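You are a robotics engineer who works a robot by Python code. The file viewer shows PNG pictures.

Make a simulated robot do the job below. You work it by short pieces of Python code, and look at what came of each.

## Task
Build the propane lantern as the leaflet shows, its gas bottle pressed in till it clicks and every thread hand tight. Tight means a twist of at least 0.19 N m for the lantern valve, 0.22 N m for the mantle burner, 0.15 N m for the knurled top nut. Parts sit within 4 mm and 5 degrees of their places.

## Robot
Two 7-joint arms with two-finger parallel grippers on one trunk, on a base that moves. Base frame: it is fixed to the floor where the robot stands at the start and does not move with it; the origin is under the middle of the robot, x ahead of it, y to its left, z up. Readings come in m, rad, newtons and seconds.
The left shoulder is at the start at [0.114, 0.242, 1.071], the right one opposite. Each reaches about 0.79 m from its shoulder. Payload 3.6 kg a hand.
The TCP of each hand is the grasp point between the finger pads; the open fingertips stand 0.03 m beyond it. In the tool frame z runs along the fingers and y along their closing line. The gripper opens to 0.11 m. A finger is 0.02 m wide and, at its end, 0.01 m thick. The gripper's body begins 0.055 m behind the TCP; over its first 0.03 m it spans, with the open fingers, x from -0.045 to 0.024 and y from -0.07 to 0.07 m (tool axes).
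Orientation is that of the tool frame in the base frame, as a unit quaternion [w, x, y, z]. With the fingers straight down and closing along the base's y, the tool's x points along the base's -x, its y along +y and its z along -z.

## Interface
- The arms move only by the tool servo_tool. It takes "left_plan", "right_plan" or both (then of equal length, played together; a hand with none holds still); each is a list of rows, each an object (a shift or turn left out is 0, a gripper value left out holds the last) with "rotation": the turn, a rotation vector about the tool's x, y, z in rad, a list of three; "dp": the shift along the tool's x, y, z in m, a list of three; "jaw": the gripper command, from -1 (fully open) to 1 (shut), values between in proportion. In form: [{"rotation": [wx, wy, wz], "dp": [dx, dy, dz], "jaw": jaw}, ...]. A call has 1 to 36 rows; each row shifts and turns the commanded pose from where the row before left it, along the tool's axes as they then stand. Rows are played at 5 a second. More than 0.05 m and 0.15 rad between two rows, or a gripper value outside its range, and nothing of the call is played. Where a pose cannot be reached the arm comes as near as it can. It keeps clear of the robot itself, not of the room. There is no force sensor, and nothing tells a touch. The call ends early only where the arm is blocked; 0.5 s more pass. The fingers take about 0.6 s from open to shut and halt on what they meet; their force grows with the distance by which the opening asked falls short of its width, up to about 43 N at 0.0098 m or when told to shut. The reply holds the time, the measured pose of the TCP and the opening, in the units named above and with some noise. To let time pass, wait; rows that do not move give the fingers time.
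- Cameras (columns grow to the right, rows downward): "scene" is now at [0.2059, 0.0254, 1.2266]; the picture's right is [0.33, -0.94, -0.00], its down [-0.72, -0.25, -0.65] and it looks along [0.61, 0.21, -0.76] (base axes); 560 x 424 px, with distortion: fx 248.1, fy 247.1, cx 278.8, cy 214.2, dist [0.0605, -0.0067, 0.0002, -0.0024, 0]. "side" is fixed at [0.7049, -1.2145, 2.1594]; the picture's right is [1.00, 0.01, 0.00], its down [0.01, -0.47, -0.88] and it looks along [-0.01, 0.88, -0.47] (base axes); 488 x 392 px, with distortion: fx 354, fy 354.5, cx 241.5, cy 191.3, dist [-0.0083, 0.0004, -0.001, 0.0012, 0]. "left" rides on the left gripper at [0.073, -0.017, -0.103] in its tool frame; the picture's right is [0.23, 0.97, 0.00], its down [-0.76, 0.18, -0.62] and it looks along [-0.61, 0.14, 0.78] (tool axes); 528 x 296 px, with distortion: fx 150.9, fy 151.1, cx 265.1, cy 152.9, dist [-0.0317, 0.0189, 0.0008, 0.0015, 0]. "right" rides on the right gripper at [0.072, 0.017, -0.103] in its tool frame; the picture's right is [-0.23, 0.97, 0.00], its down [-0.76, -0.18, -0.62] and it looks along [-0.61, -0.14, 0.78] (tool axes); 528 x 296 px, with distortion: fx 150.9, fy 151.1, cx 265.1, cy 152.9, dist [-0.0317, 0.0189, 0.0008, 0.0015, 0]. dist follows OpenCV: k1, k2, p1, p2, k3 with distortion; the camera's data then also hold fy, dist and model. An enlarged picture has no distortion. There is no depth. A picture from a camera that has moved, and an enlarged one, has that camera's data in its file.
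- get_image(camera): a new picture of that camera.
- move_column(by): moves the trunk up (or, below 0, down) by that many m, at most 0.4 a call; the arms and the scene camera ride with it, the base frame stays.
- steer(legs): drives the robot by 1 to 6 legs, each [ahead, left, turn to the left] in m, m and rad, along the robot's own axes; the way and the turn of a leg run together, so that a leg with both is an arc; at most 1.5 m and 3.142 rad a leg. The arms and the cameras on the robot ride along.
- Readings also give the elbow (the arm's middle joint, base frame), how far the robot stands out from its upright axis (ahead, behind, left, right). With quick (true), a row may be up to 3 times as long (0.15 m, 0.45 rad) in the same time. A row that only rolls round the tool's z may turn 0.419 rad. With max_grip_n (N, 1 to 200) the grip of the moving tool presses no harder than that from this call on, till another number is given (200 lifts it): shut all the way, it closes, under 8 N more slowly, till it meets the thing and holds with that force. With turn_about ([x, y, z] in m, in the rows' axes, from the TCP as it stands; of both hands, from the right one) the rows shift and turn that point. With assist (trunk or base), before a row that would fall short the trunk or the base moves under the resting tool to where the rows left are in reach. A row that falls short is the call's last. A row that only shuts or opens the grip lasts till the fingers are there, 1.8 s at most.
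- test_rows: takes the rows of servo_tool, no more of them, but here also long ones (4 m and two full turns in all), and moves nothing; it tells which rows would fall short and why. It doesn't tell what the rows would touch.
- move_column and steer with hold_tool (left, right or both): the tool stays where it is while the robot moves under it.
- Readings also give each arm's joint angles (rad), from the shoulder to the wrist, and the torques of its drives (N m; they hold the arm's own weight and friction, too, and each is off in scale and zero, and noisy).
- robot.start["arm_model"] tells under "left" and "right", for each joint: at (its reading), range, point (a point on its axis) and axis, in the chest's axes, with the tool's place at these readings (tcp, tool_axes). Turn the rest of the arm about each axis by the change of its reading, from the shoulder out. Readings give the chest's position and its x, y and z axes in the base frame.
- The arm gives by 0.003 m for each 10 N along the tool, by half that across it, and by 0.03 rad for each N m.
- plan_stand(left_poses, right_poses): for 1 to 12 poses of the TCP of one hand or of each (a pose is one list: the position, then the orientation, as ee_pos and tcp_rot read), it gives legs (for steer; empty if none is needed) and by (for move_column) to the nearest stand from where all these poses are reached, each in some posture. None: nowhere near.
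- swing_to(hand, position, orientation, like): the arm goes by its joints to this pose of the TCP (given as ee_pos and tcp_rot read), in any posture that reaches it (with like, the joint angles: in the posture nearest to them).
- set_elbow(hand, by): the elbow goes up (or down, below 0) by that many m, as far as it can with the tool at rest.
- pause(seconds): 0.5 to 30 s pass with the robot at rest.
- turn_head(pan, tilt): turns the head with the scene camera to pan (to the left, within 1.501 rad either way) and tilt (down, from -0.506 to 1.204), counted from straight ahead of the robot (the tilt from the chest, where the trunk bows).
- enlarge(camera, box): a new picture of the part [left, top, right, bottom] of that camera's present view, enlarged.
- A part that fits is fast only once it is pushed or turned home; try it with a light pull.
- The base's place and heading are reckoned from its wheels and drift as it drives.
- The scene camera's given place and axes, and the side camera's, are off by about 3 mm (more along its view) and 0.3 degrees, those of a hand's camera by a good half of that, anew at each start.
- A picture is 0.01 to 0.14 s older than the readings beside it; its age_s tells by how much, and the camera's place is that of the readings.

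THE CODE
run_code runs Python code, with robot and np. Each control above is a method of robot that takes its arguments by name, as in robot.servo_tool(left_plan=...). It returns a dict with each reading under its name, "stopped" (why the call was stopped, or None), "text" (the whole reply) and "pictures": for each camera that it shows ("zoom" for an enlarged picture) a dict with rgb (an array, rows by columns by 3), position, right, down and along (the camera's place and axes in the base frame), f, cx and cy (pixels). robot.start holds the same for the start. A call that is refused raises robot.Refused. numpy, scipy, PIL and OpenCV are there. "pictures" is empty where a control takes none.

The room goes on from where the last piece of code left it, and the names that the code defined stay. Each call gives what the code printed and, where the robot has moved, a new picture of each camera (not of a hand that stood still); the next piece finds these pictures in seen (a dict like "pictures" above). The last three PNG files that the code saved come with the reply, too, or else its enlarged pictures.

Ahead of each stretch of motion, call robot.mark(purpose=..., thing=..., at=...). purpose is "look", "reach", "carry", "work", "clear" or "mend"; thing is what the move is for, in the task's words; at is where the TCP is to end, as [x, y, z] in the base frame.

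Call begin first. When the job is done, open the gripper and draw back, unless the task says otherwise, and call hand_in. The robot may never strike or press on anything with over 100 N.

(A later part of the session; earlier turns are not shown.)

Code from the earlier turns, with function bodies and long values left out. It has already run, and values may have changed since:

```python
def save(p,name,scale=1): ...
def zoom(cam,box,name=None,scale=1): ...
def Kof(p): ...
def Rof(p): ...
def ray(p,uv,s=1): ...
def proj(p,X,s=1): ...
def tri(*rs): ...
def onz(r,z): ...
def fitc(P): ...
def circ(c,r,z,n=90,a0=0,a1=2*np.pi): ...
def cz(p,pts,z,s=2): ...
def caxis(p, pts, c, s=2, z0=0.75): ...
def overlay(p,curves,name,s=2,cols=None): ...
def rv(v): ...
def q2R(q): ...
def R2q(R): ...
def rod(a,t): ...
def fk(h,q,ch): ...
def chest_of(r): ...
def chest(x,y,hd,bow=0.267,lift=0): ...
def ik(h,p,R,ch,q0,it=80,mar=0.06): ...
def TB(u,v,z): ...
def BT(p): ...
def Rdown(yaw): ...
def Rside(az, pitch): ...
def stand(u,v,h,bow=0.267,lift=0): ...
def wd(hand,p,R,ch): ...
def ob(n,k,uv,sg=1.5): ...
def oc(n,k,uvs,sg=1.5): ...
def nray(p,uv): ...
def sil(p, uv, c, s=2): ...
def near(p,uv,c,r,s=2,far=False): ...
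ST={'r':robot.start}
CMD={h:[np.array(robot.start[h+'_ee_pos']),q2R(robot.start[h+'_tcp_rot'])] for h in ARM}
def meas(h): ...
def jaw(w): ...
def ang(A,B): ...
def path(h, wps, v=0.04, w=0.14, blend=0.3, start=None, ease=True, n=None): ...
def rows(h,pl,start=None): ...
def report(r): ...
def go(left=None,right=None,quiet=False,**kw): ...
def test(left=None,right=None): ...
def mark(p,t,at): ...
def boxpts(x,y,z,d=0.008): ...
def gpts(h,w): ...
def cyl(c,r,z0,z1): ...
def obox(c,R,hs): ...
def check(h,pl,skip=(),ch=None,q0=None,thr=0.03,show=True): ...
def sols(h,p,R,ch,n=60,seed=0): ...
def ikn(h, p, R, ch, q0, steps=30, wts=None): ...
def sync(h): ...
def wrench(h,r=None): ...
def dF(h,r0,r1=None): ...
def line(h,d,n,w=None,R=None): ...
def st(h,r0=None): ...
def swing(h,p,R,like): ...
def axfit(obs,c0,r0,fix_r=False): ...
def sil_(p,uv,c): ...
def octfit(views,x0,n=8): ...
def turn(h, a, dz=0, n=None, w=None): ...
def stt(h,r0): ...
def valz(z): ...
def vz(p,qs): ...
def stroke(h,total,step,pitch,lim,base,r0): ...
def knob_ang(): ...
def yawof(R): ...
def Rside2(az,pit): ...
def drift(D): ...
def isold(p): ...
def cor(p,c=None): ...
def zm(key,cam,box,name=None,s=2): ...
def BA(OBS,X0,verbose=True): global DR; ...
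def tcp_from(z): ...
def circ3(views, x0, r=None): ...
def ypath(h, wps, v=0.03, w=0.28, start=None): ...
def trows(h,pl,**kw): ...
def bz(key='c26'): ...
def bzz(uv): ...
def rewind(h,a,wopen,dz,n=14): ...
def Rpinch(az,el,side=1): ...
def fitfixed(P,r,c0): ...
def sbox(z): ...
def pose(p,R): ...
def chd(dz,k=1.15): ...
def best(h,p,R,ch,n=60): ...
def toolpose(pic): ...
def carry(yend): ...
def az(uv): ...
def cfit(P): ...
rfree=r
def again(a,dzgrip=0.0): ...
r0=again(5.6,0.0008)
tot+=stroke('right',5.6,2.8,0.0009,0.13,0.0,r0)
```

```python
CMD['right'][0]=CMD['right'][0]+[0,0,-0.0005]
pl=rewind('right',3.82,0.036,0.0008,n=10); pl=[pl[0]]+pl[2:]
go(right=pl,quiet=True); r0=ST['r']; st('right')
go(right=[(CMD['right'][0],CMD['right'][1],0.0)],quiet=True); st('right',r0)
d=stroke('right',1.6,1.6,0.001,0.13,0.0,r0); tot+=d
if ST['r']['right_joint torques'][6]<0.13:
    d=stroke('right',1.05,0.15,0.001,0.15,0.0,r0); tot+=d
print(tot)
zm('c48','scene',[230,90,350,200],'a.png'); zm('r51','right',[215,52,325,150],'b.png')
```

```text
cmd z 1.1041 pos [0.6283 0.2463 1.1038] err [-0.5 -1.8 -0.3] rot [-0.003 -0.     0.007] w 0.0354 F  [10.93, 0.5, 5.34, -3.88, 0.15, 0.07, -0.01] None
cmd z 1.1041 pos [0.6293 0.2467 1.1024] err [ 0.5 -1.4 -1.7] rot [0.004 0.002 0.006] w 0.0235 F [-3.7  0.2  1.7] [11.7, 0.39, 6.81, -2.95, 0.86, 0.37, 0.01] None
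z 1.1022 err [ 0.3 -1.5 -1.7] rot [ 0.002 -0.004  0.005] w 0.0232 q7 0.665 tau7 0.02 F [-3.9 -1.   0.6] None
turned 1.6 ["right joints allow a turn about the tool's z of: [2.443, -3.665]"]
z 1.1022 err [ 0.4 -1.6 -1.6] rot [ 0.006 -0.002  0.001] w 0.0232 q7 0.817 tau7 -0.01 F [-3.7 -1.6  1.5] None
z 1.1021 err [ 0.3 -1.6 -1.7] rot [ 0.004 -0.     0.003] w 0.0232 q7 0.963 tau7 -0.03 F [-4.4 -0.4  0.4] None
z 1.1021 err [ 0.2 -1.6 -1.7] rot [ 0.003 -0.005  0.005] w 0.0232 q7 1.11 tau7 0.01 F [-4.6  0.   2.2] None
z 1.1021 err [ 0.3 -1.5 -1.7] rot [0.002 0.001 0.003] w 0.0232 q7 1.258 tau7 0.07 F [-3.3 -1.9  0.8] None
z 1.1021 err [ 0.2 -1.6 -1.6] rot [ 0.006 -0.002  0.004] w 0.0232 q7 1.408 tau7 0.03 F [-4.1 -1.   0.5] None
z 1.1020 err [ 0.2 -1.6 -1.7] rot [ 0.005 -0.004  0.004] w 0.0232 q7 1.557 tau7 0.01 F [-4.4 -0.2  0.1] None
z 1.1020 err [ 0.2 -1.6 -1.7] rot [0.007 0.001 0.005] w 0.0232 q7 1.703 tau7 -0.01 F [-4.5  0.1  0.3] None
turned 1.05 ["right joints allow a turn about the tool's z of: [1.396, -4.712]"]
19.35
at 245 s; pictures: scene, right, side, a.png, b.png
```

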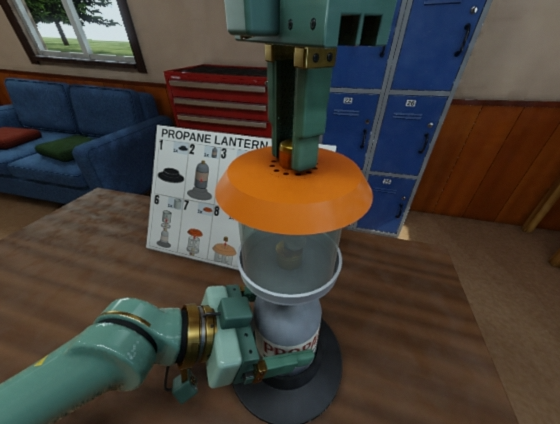

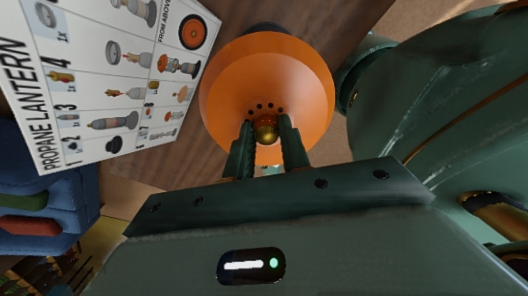

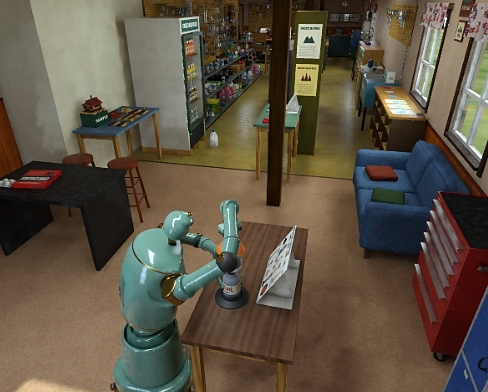

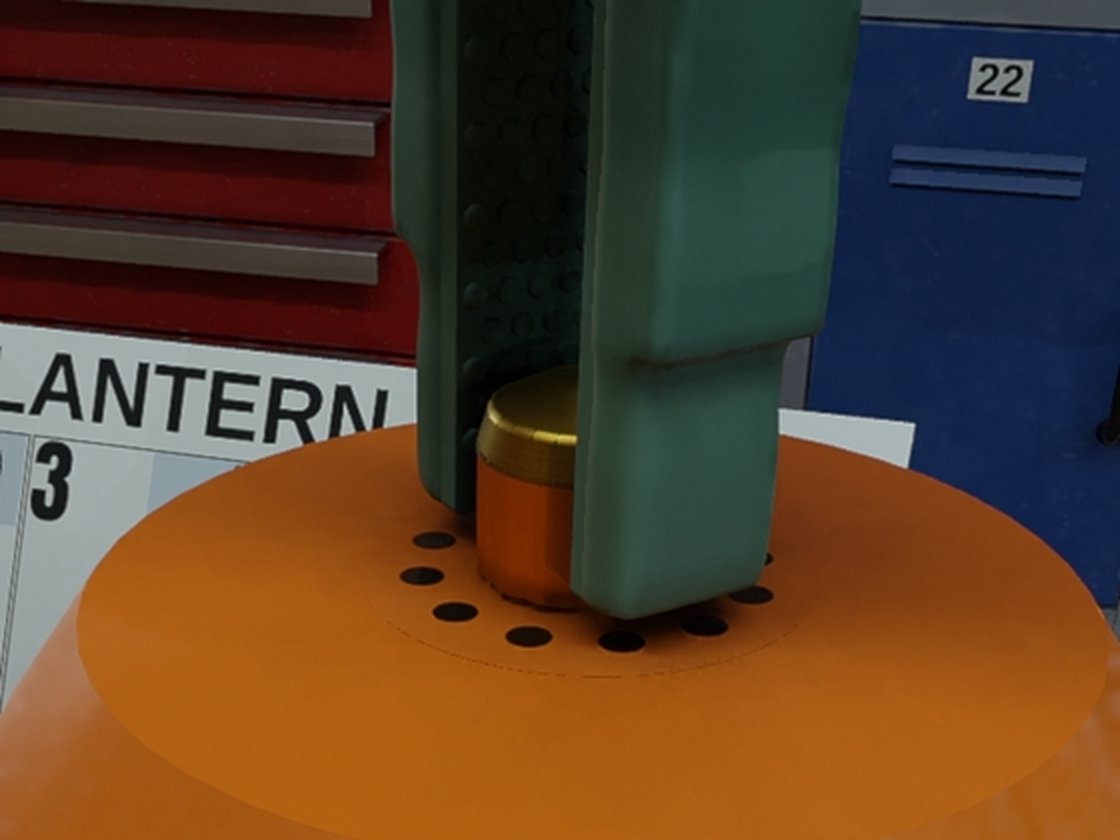

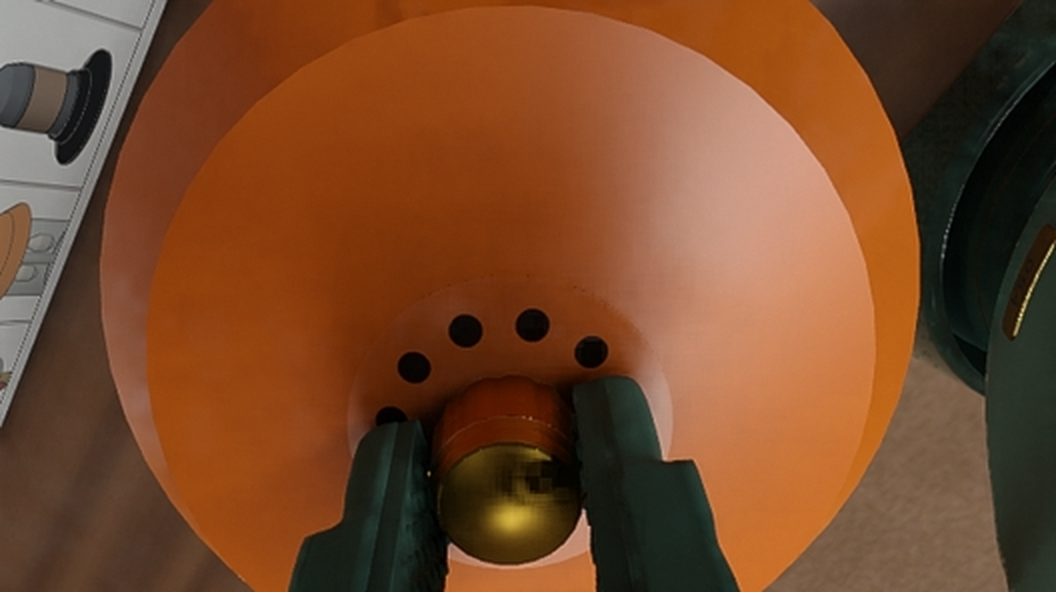

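```python
d=stroke('right',1.0,0.2,0.001,0.12,0.0,r0); tot+=d; print(tot)
zm('c49','scene',[250,125,335,185],'a.png'); zm('r52','right',[215,52,325,150],'b.png')
```

```text
z 1.1020 err [ 0.4 -1.6 -1.7] rot [ 0.006 -0.002  0.005] w 0.0232 q7 1.899 tau7 -0.03 F [-4.1 -2.4  1. ] None
z 1.1020 err [ 0.2 -1.6 -1.6] rot [ 0.007 -0.001  0.005] w 0.0232 q7 2.094 tau7 0.01 F [-4.5  0.7  0.8] None
z 1.1019 err [ 0.2 -1.6 -1.7] rot [ 0.004 -0.001  0.003] w 0.0232 q7 2.292 tau7 0.01 F [-4.1 -1.2  1.9] None
z 1.1019 err [ 0.2 -1.6 -1.7] rot [ 0.005 -0.003  0.008] w 0.0232 q7 2.48 tau7 0.05 F [-4.3  0.5  1.8] None
z 1.1019 err [ 0.2 -1.6 -1.6] rot [0.002 0.001 0.004] w 0.0232 q7 2.674 tau7 0.09 F [-4.8 -0.   1.6] None
turned 1.0 ["right joints allow a turn about the tool's z of: [0.524, -5.585]"]
20.35
at 248 s; pictures: scene, right, side, a.png, b.png
```

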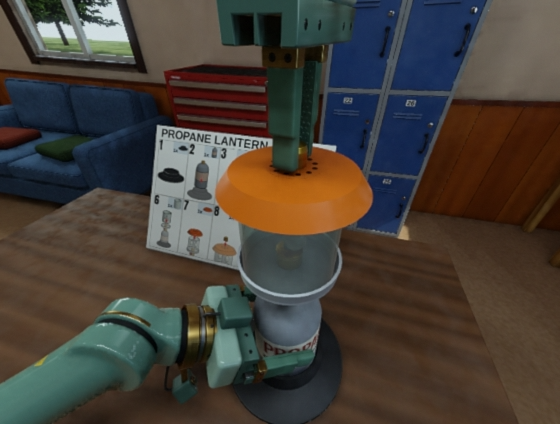

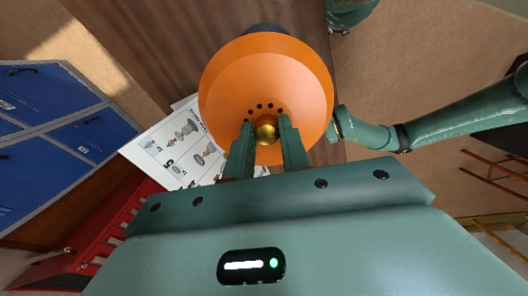

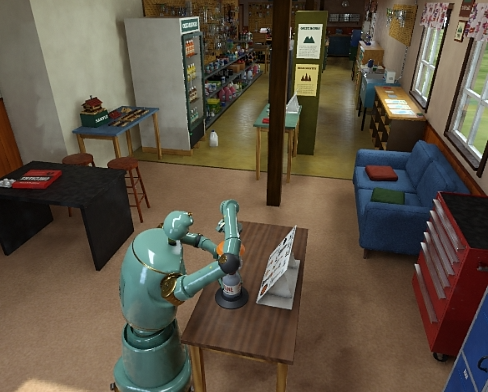

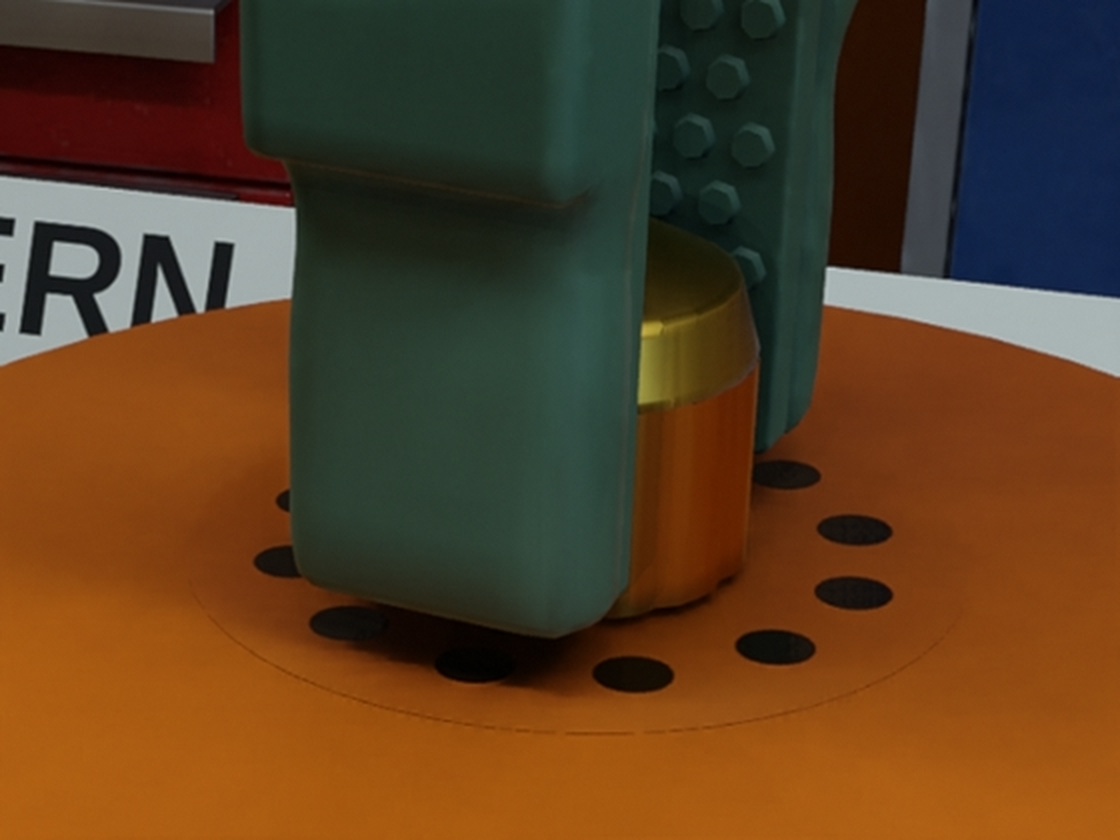

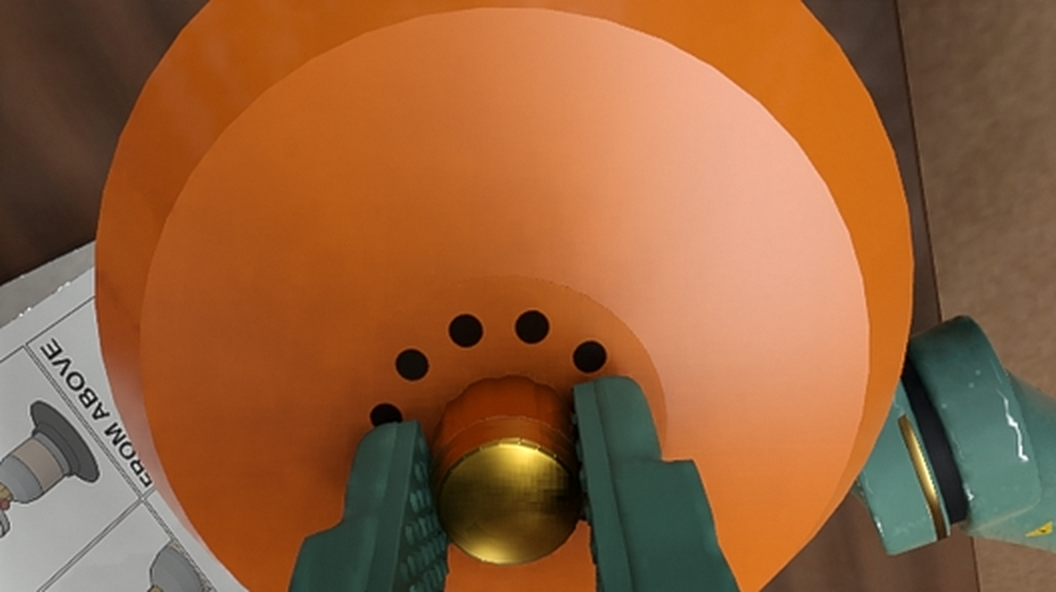

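```python
d=stroke('right',0.3,0.1,0.001,0.26,0.0,r0); tot+=d; print(tot)
zm('c50','scene',[250,125,335,185],'a.png'); zm('r53','right',[215,52,325,150],'b.png')
```

```text
z 1.1019 err [ 0.1 -1.5 -1.6] rot [ 0.003 -0.001  0.005] w 0.0232 q7 2.772 tau7 0.03 F [-4.4 -0.3  1. ] None
z 1.1019 err [ 0.1 -1.5 -1.6] rot [ 0.004 -0.003  0.005] w 0.0232 q7 2.866 tau7 0.03 F [-5.3 -0.3  2.1] None
z 1.1019 err [ 0.1 -1.5 -1.6] rot [ 0.001 -0.002  0.002] w 0.0232 q7 2.965 tau7 -0.01 F [-4.9  0.   1.7] None
turned 0.3 ["right joints allow a turn about the tool's z of: [0.175, -5.934]"]
20.650000000000002
at 250 s; pictures: scene, right, side, a.png, b.png
```

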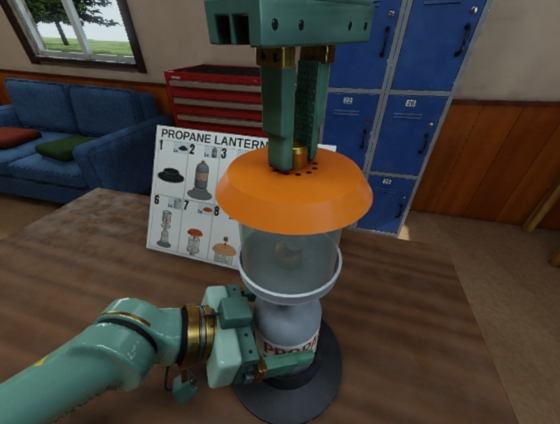

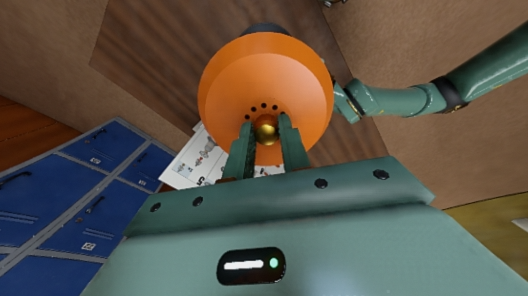

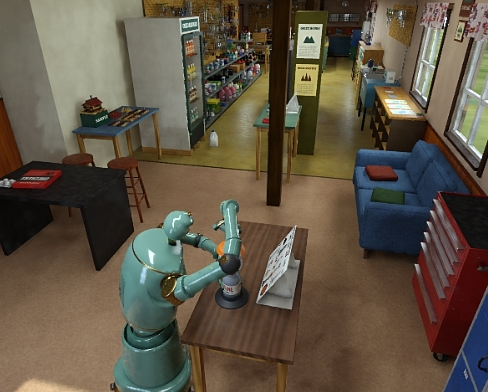

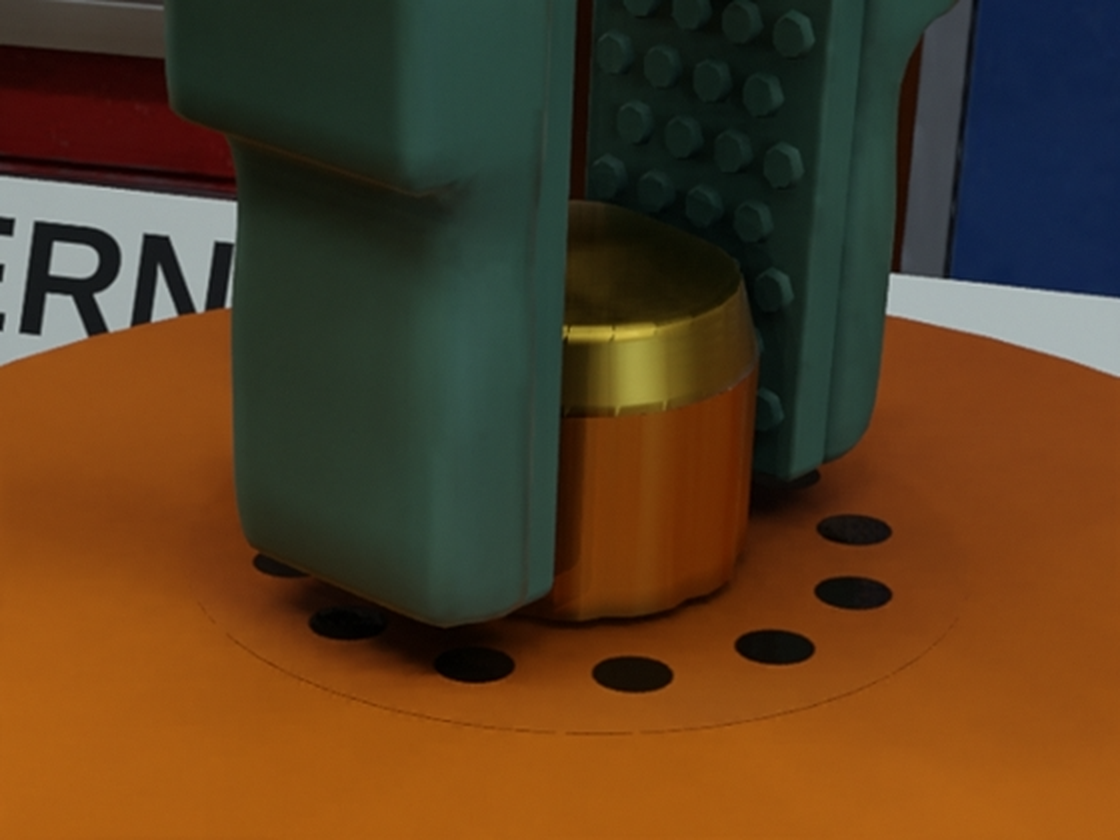

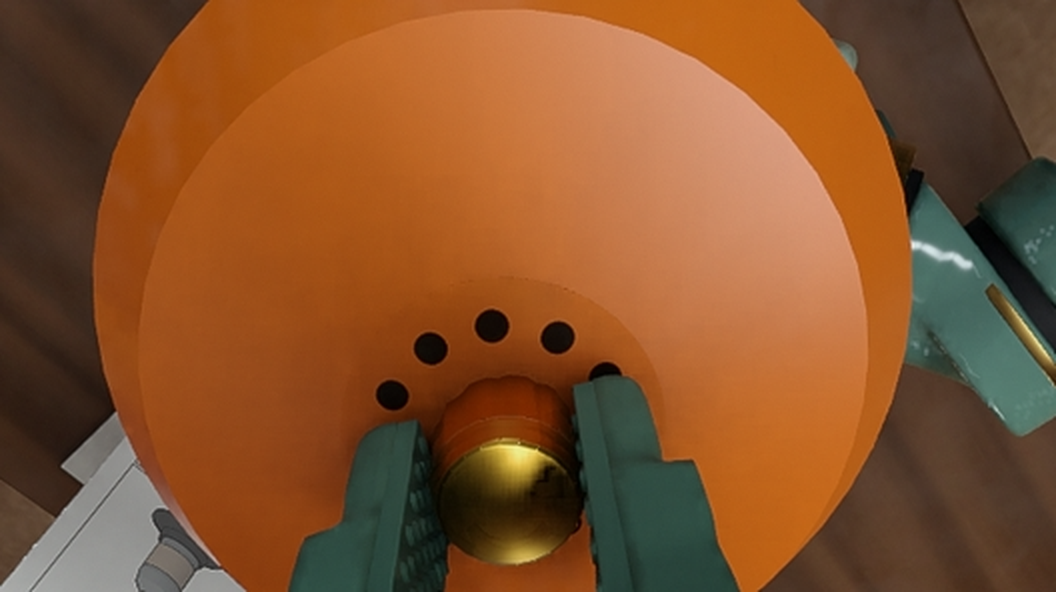

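```python
pl=rewind('right',4.189,0.036,0.0,n=11); pl=[pl[0]]+pl[2:]
go(right=pl,quiet=True); r0=ST['r']; st('right')
go(right=[(CMD['right'][0]+[0,0,-0.0005],CMD['right'][1],0.0)],quiet=True); st('right',r0)
zm('c51','scene',[250,125,335,185],'a.png'); zm('r54','right',[215,52,325,150])
d=stroke('right',2.8,0.35,0.0009,0.13,0.0,r0); tot+=d; print(tot)
zm('c52','scene',[250,125,335,185],'b.png'); zm('r55','right',[215,52,325,150],'c.png')
```

```text
cmd z 1.1035 pos [0.6282 0.2453 1.1024] err [-0.6 -2.8 -1.1] rot [0.003 0.    0.006] w 0.0365 F  [11.34, 1.91, 5.52, -3.18, 0.3, 0.09, -0.02] None
cmd z 1.1030 pos [0.6291 0.2476 1.1028] err [ 0.3 -0.5 -0.2] rot [ 0.002 -0.004  0.006] w 0.0242 F [-3.5 -1.9  0. ] [12.05, 1.19, 5.5, -2.98, 0.92, 0.83, -0.08] None
z 1.1027 err [ 0.6 -0.6 -0.2] rot [ 0.007 -0.001  0.007] w 0.0242 q7 -0.815 tau7 0.03 F [-4.4 -2.6 -1.9] None
z 1.1009 err [ 1.4 -1.2 -2. ] rot [ 0.004 -0.002  0.01 ] w 0.0242 q7 -0.468 tau7 0.07 F [-4.3 -1.9 -2.6] None
z 1.1008 err [ 1.6 -1.4 -2. ] rot [ 0.007 -0.006  0.009] w 0.0242 q7 -0.117 tau7 -0.01 F [-5.3 -1.3 -1.9] None
z 1.1007 err [ 1.6 -1.4 -2.1] rot [ 0.004 -0.001  0.006] w 0.0242 q7 0.236 tau7 0.02 F [-5.   1.2 -2.6] None
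z 1.1007 err [ 1.3 -1.6 -2. ] rot [ 0.004 -0.004  0.008] w 0.0242 q7 0.579 tau7 -0.03 F [-6.9  2.6 -2.7] None
z 1.1007 err [ 1.  -1.7 -2. ] rot [ 0.003 -0.006  0.01 ] w 0.0242 q7 0.927 tau7 -0.01 F [-6.   0.4 -2.7] None
z 1.1005 err [ 1.2 -1.7 -2.1] rot [ 0.003 -0.003  0.005] w 0.0241 q7 1.272 tau7 0.03 F [-4.3  1.  -2.2] None
z 1.1005 err [ 1.2 -1.7 -2.1] rot [ 0.005 -0.003  0.003] w 0.0241 q7 1.623 tau7 -0.01 F [-4.   0.7 -2.4] None
turned 2.8 ["right joints allow a turn about the tool's z of: [1.571, -4.538]"]
23.450000000000003
at 258 s; pictures: scene, right, side, a.png, b.png, c.png
```

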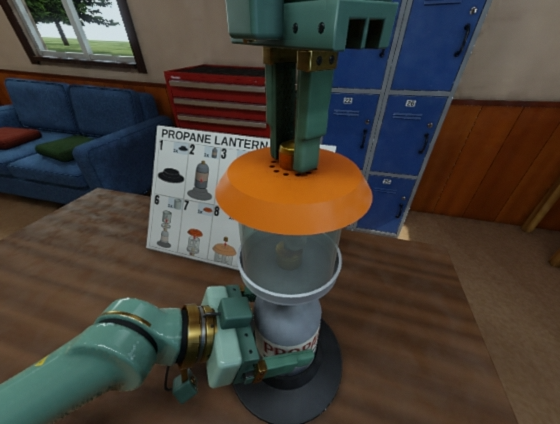

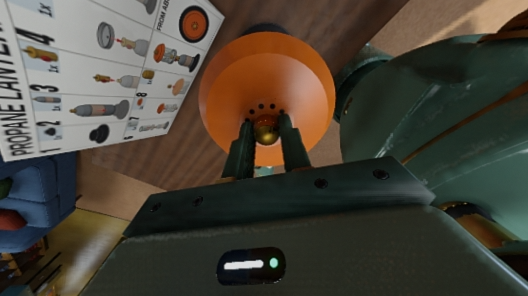

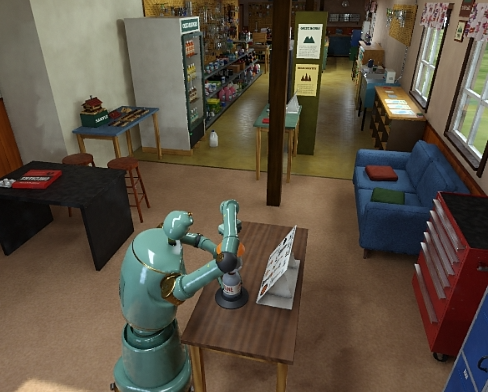

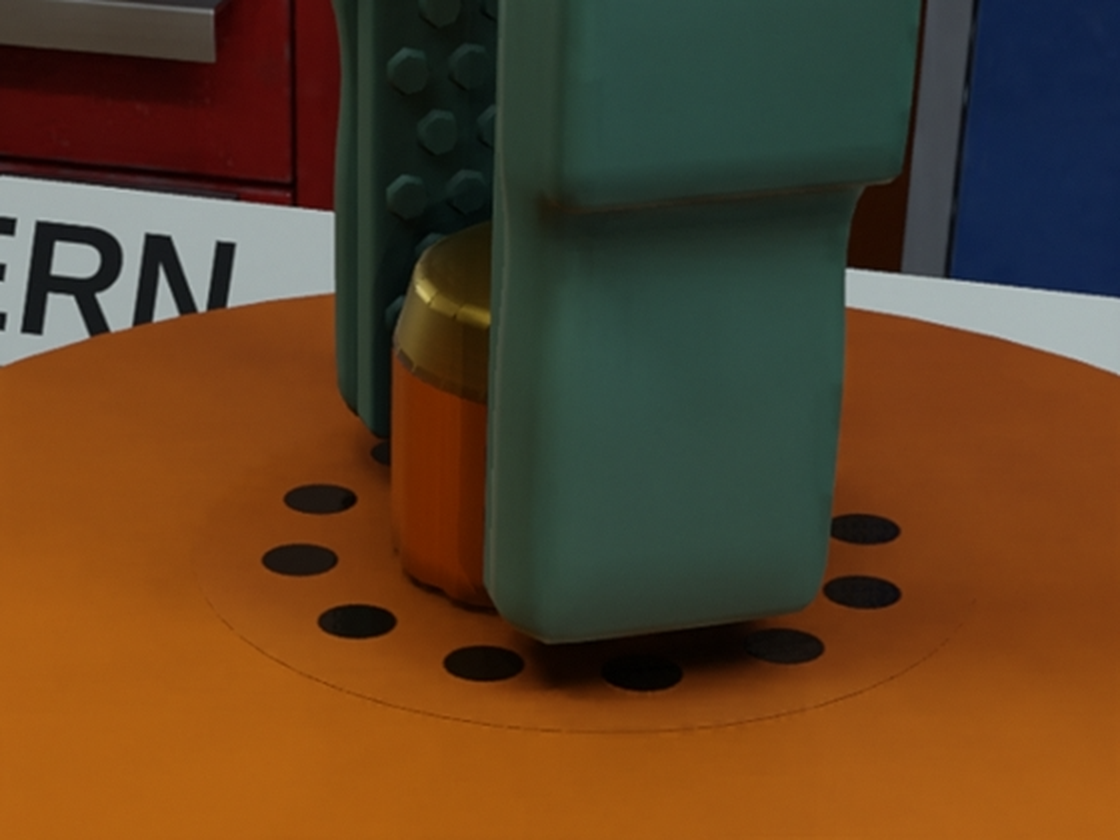

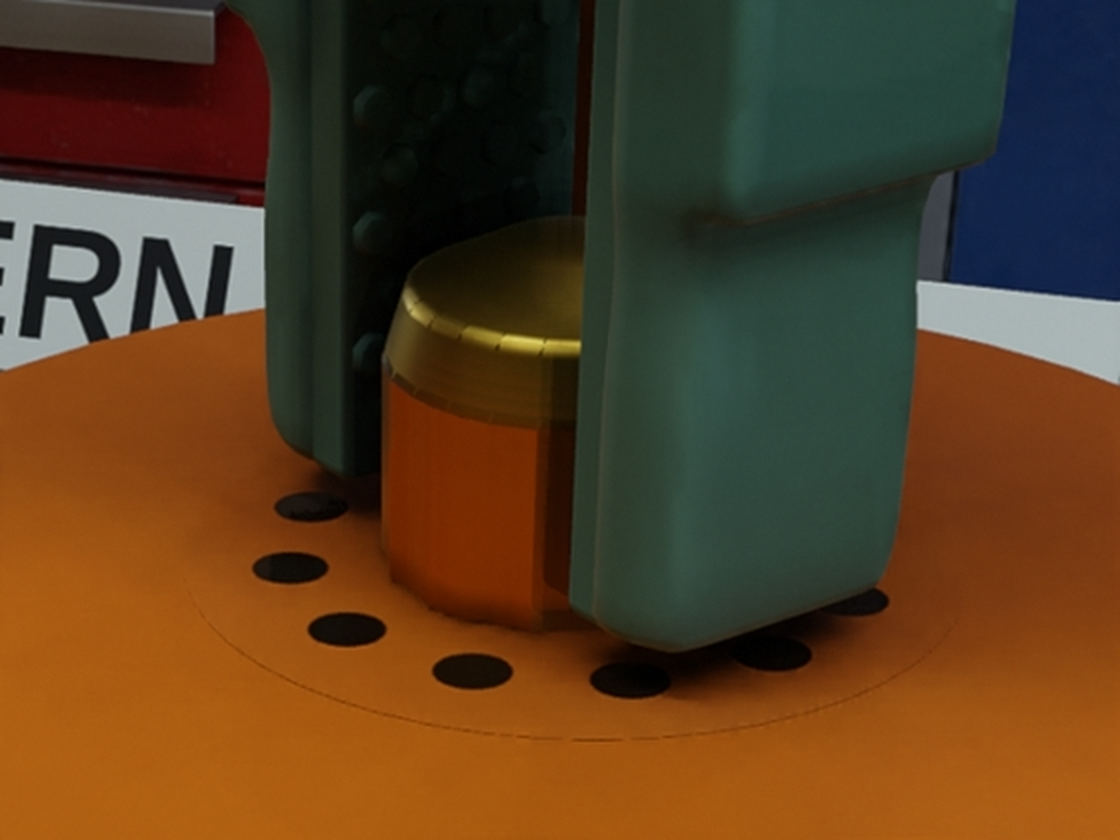

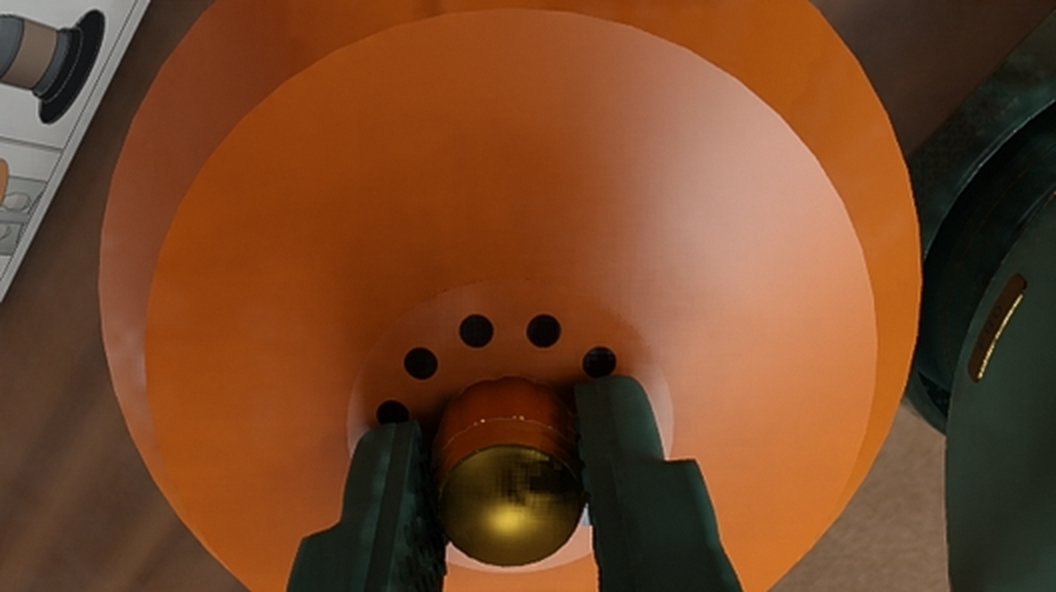

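```python
d=stroke('right',1.4,0.28,0.0005,0.13,0.0,r0); tot+=d; print(tot)
zm('c53','scene',[250,125,335,185],'b.png'); zm('r56','right',[215,52,325,150],'c.png')
```

```text
z 1.1004 err [ 1.1 -1.7 -2.2] rot [ 0.003 -0.002  0.003] w 0.0241 q7 1.897 tau7 0.02 F [-4.5  0.6 -2.4] None
z 1.1004 err [ 1.  -1.7 -2.1] rot [ 0.004 -0.001  0.008] w 0.0237 q7 2.169 tau7 0.07 F [-5.2  1.2 -2.1] None
z 1.1012 err [ 0.4 -2.4 -1.3] rot [ 0.005 -0.003  0.003] w 0.0239 q7 2.443 tau7 0.04 F [-4.8  1.5 -2.3] None
z 1.1012 err [ 0.4 -2.4 -1.3] rot [ 0.002 -0.003  0.004] w 0.0239 q7 2.707 tau7 0.03 F [-4.   2.1  1.7] None
z 1.1012 err [ 0.3 -2.3 -1.3] rot [-0.001 -0.003  0.004] w 0.0239 q7 2.972 tau7 0.01 F [-4.7  1.4  0.6] None
turned 1.4 ["right joints allow a turn about the tool's z of: [0.175, -5.934]"]
24.85
at 261 s; pictures: scene, right, side, b.png, c.png
```

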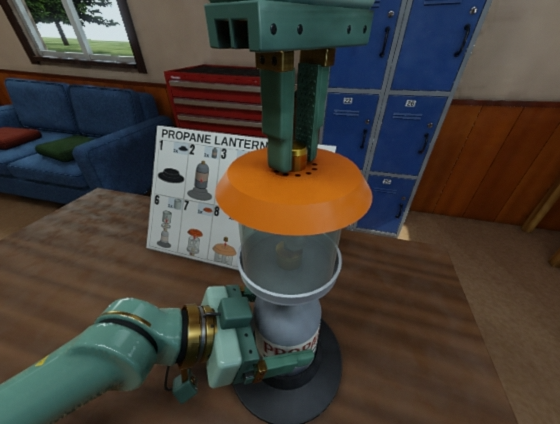

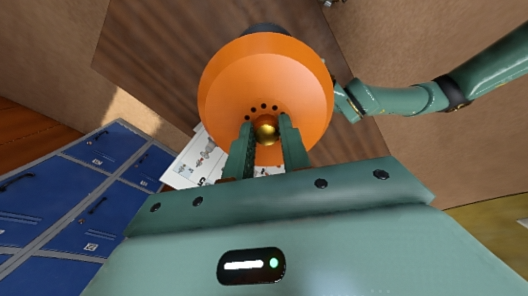

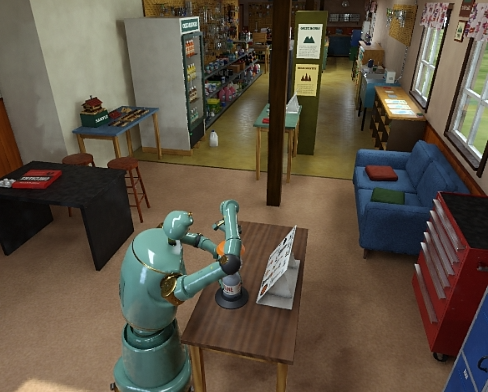

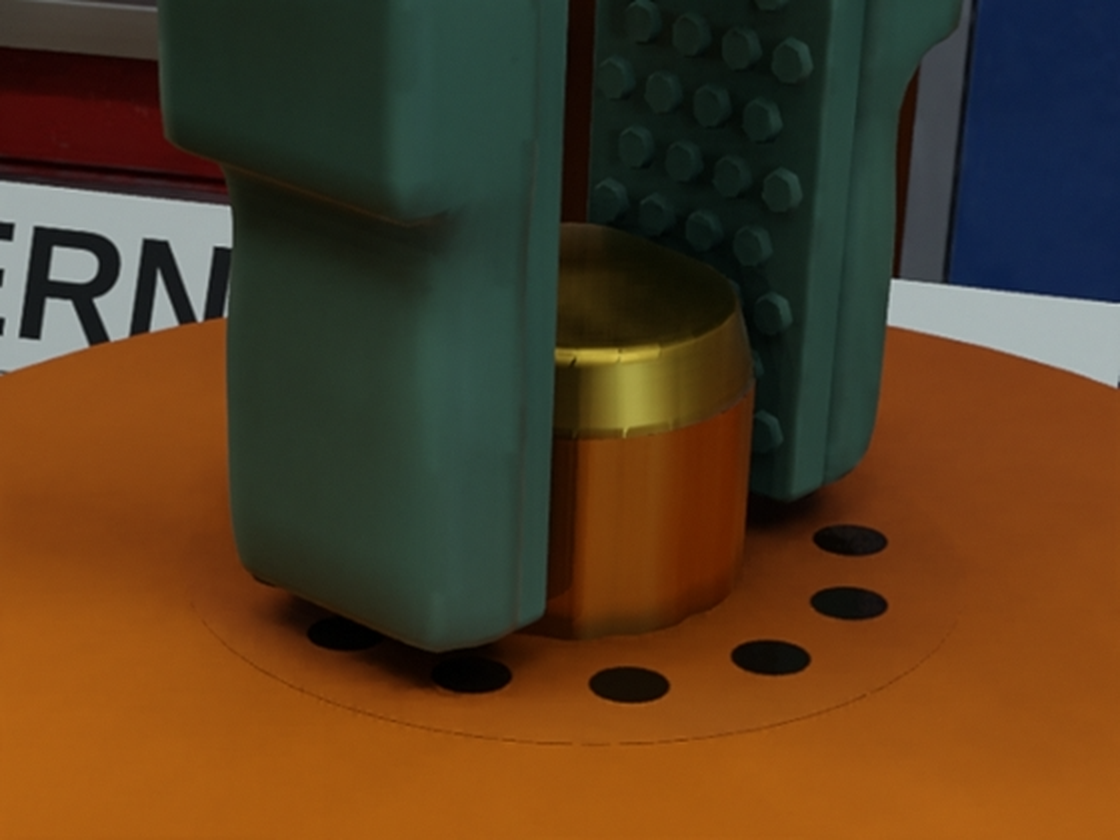

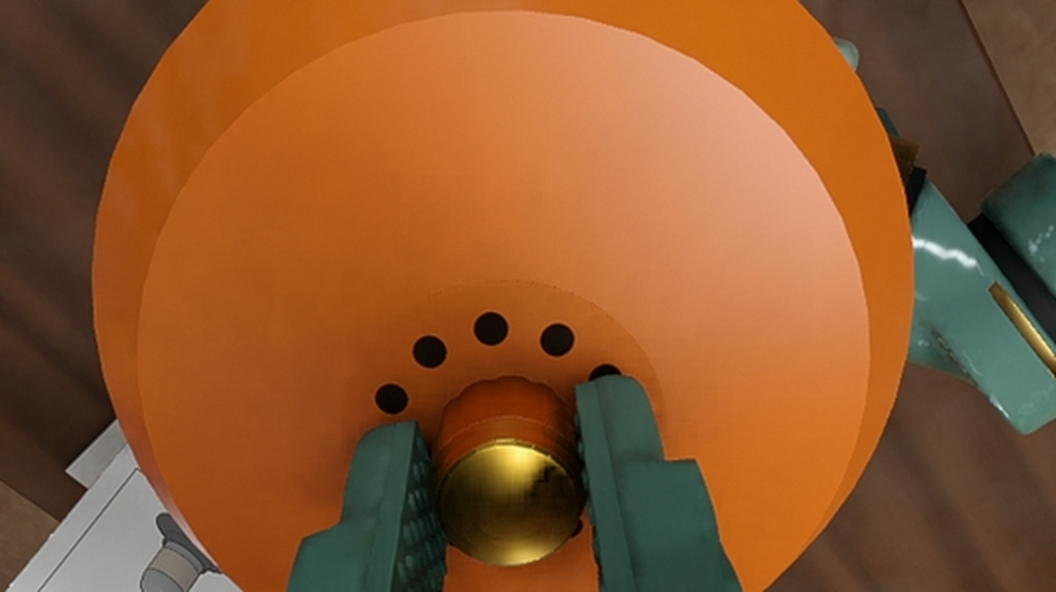

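```python
pl=rewind('right',3.665,0.036,0.0008,n=10); pl=[pl[0]]+pl[2:]
go(right=pl,quiet=True); r0=ST['r']; st('right')
go(right=[(CMD['right'][0],CMD['right'][1],0.0)],quiet=True); st('right',r0)
zm('c54','scene',[250,125,335,185],'a.png'); zm('r57','right',[215,52,325,150])
d=stroke('right',1.2,0.2,0.0005,0.13,0.0,r0); tot+=d; print(tot)
zm('c55','scene',[250,125,335,185],'b.png'); zm('r58','right',[215,52,325,150],'c.png')
```

```text
cmd z 1.1033 pos [0.6296 0.2459 1.1025] err [ 0.8 -2.2 -0.8] rot [0.    0.003 0.006] w 0.0358 F  [11.13, 1.85, 5.83, -3.01, 0.17, 0.07, 0.05] None
cmd z 1.1033 pos [0.629  0.2459 1.1015] err [ 0.2 -2.2 -1.8] rot [0.002 0.001 0.006] w 0.024 F [-4.3  2.   2.1] [12.47, 0.6, 6.95, -2.66, 0.95, 0.37, 0.09] None
z 1.1015 err [ 0.1 -2.3 -1.8] rot [0.002 0.001 0.009] w 0.024 q7 -0.435 tau7 0.01 F [-4.   0.5 -0.4] None
z 1.1014 err [-0.  -2.3 -1.8] rot [0.002 0.001 0.012] w 0.024 q7 -0.237 tau7 0.2 F [-4.5  1.3  0.6] None
turned 0.4 ["right joints allow a turn about the tool's z of: [3.491, -2.793]"]
25.25
at 266 s; pictures: scene, right, side, a.png, b.png, c.png
```

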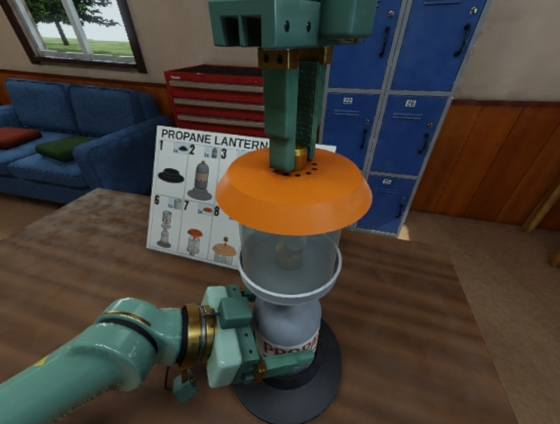

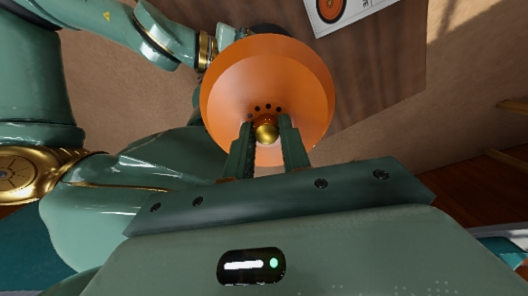

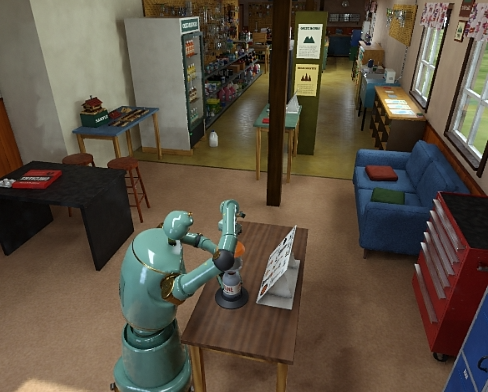

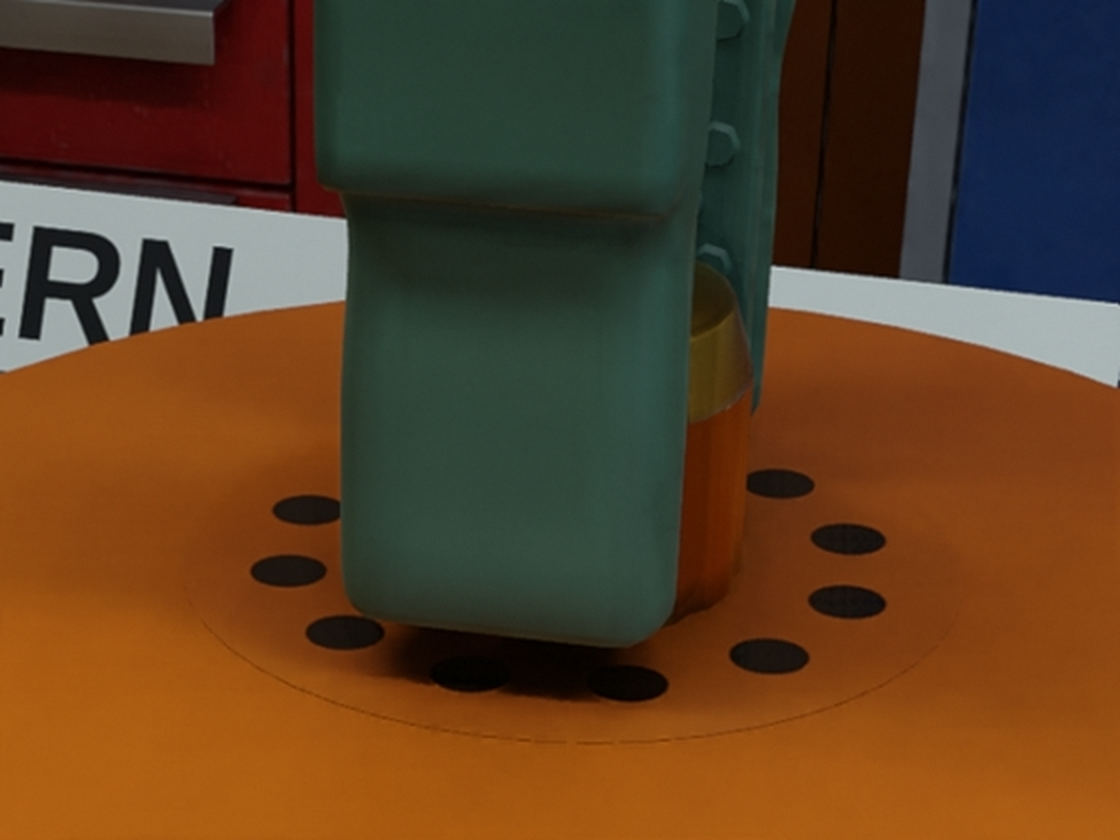

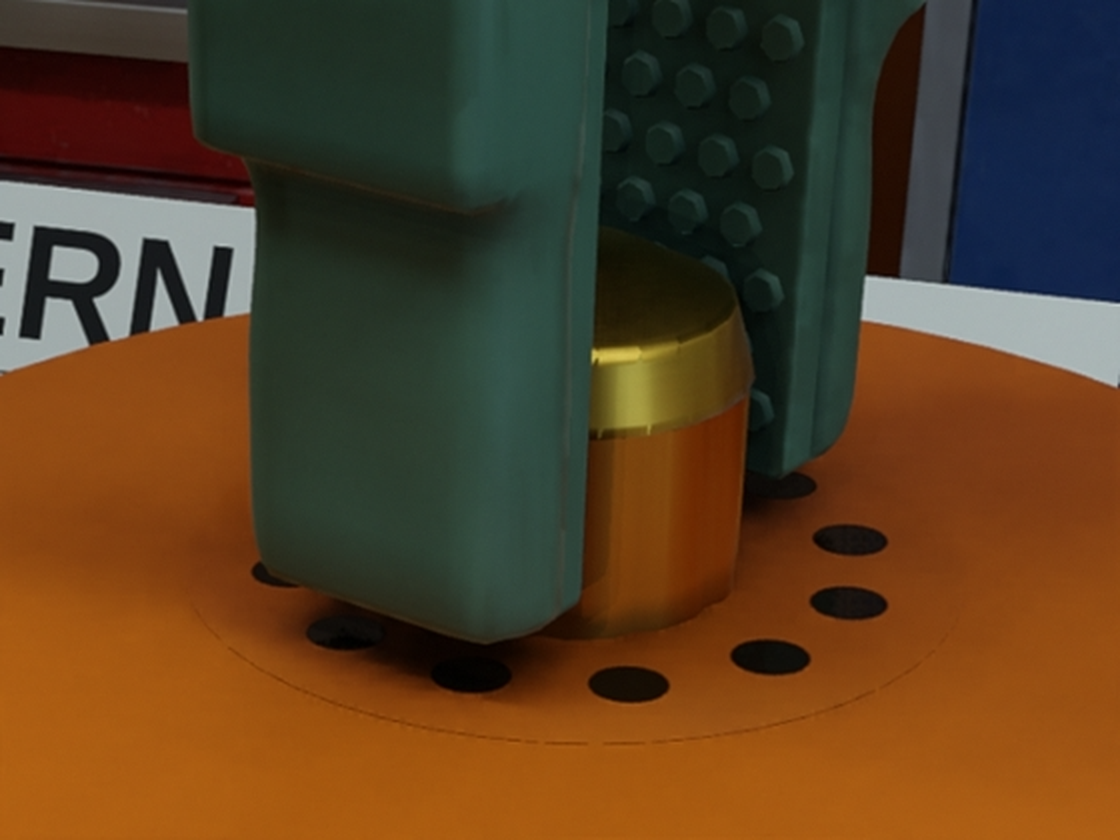

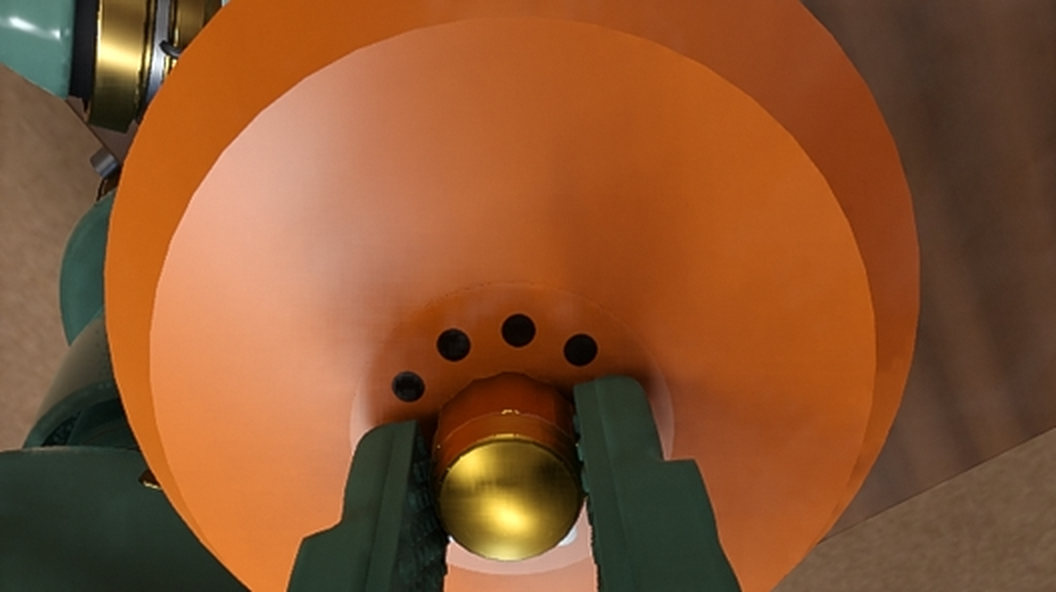

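```python
go(right=[(CMD['right'][0],CMD['right'][1],0.0)],quiet=True,max_grip_n=35); stt('right',r0)
for i in range(4):
    go(right=turn('right',0.05),quiet=True); stt('right',r0); tot+=0.05
    if ST['r']['right_joint torques'][6]>0.29: break
ts=[]
for i in range(2):
    r=robot.pause(seconds=0.5); ST['r']=r; ts.append(r['right_joint torques'][6])
print(ts); report(r)
zm('c56','scene',[250,125,335,185],'b.png'); zm('r59','right',[215,52,325,150],'c.png')
```

```text
z 1.1014 err [-0.  -2.3 -1.8] rot [0.004 0.002 0.008] w 0.0233 q7 -0.232 tau7 0.16 F [-4.7  0.5 -0.5] None
z 1.1014 err [-0.  -2.3 -1.8] rot [0.002 0.001 0.011] w 0.0233 q7 -0.187 tau7 0.2 F [-4.  -0.  -0.2] None
z 1.1014 err [-0.1 -2.4 -1.8] rot [0.004 0.002 0.016] w 0.0233 q7 -0.14 tau7 0.16 F [-4.6  1.   0.1] None
z 1.1014 err [-0.2 -2.4 -1.8] rot [0.005 0.002 0.009] w 0.0233 q7 -0.084 tau7 0.23 F [-4.6  0.2 -0.3] None
z 1.1014 err [-0.2 -2.5 -1.8] rot [0.006 0.    0.017] w 0.0233 q7 -0.04 tau7 0.22 F [-4.7 -0.3 -0.1] None
[0.16, 0.11]
left pos [0.624  0.2597 0.8179] err mm [-0.4  0.5 -0.1] rot err [-0.001 -0.005 -0.005] w 0.0945 
   q [1.196, 0.513, -1.122, 2.143, 1.367, -0.85, 0.098] tau [12.19, 0.54, 6.47, 1.98, -0.23, 0.9, -0.12] elbow [0.3977, 0.6481, 0.8048]
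right pos [0.6285 0.2457 1.1014] err mm [-0.3 -2.4 -1.8] rot err [0.006 0.    0.009] w 0.0233 
   q [2.719, 0.414, -1.576, 1.6, -1.684, 2.307, -0.033] tau [11.6, 0.41, 6.66, -2.83, 0.96, 0.62, 0.11] elbow [0.6134, -0.0296, 1.1953]
t 269.8 stopped None chest [0.2897, 0.2236, 0.9984] base [0.1626, 0.1838, 0.31]
at 270 s; pictures: scene, right, side, b.png, c.png
```

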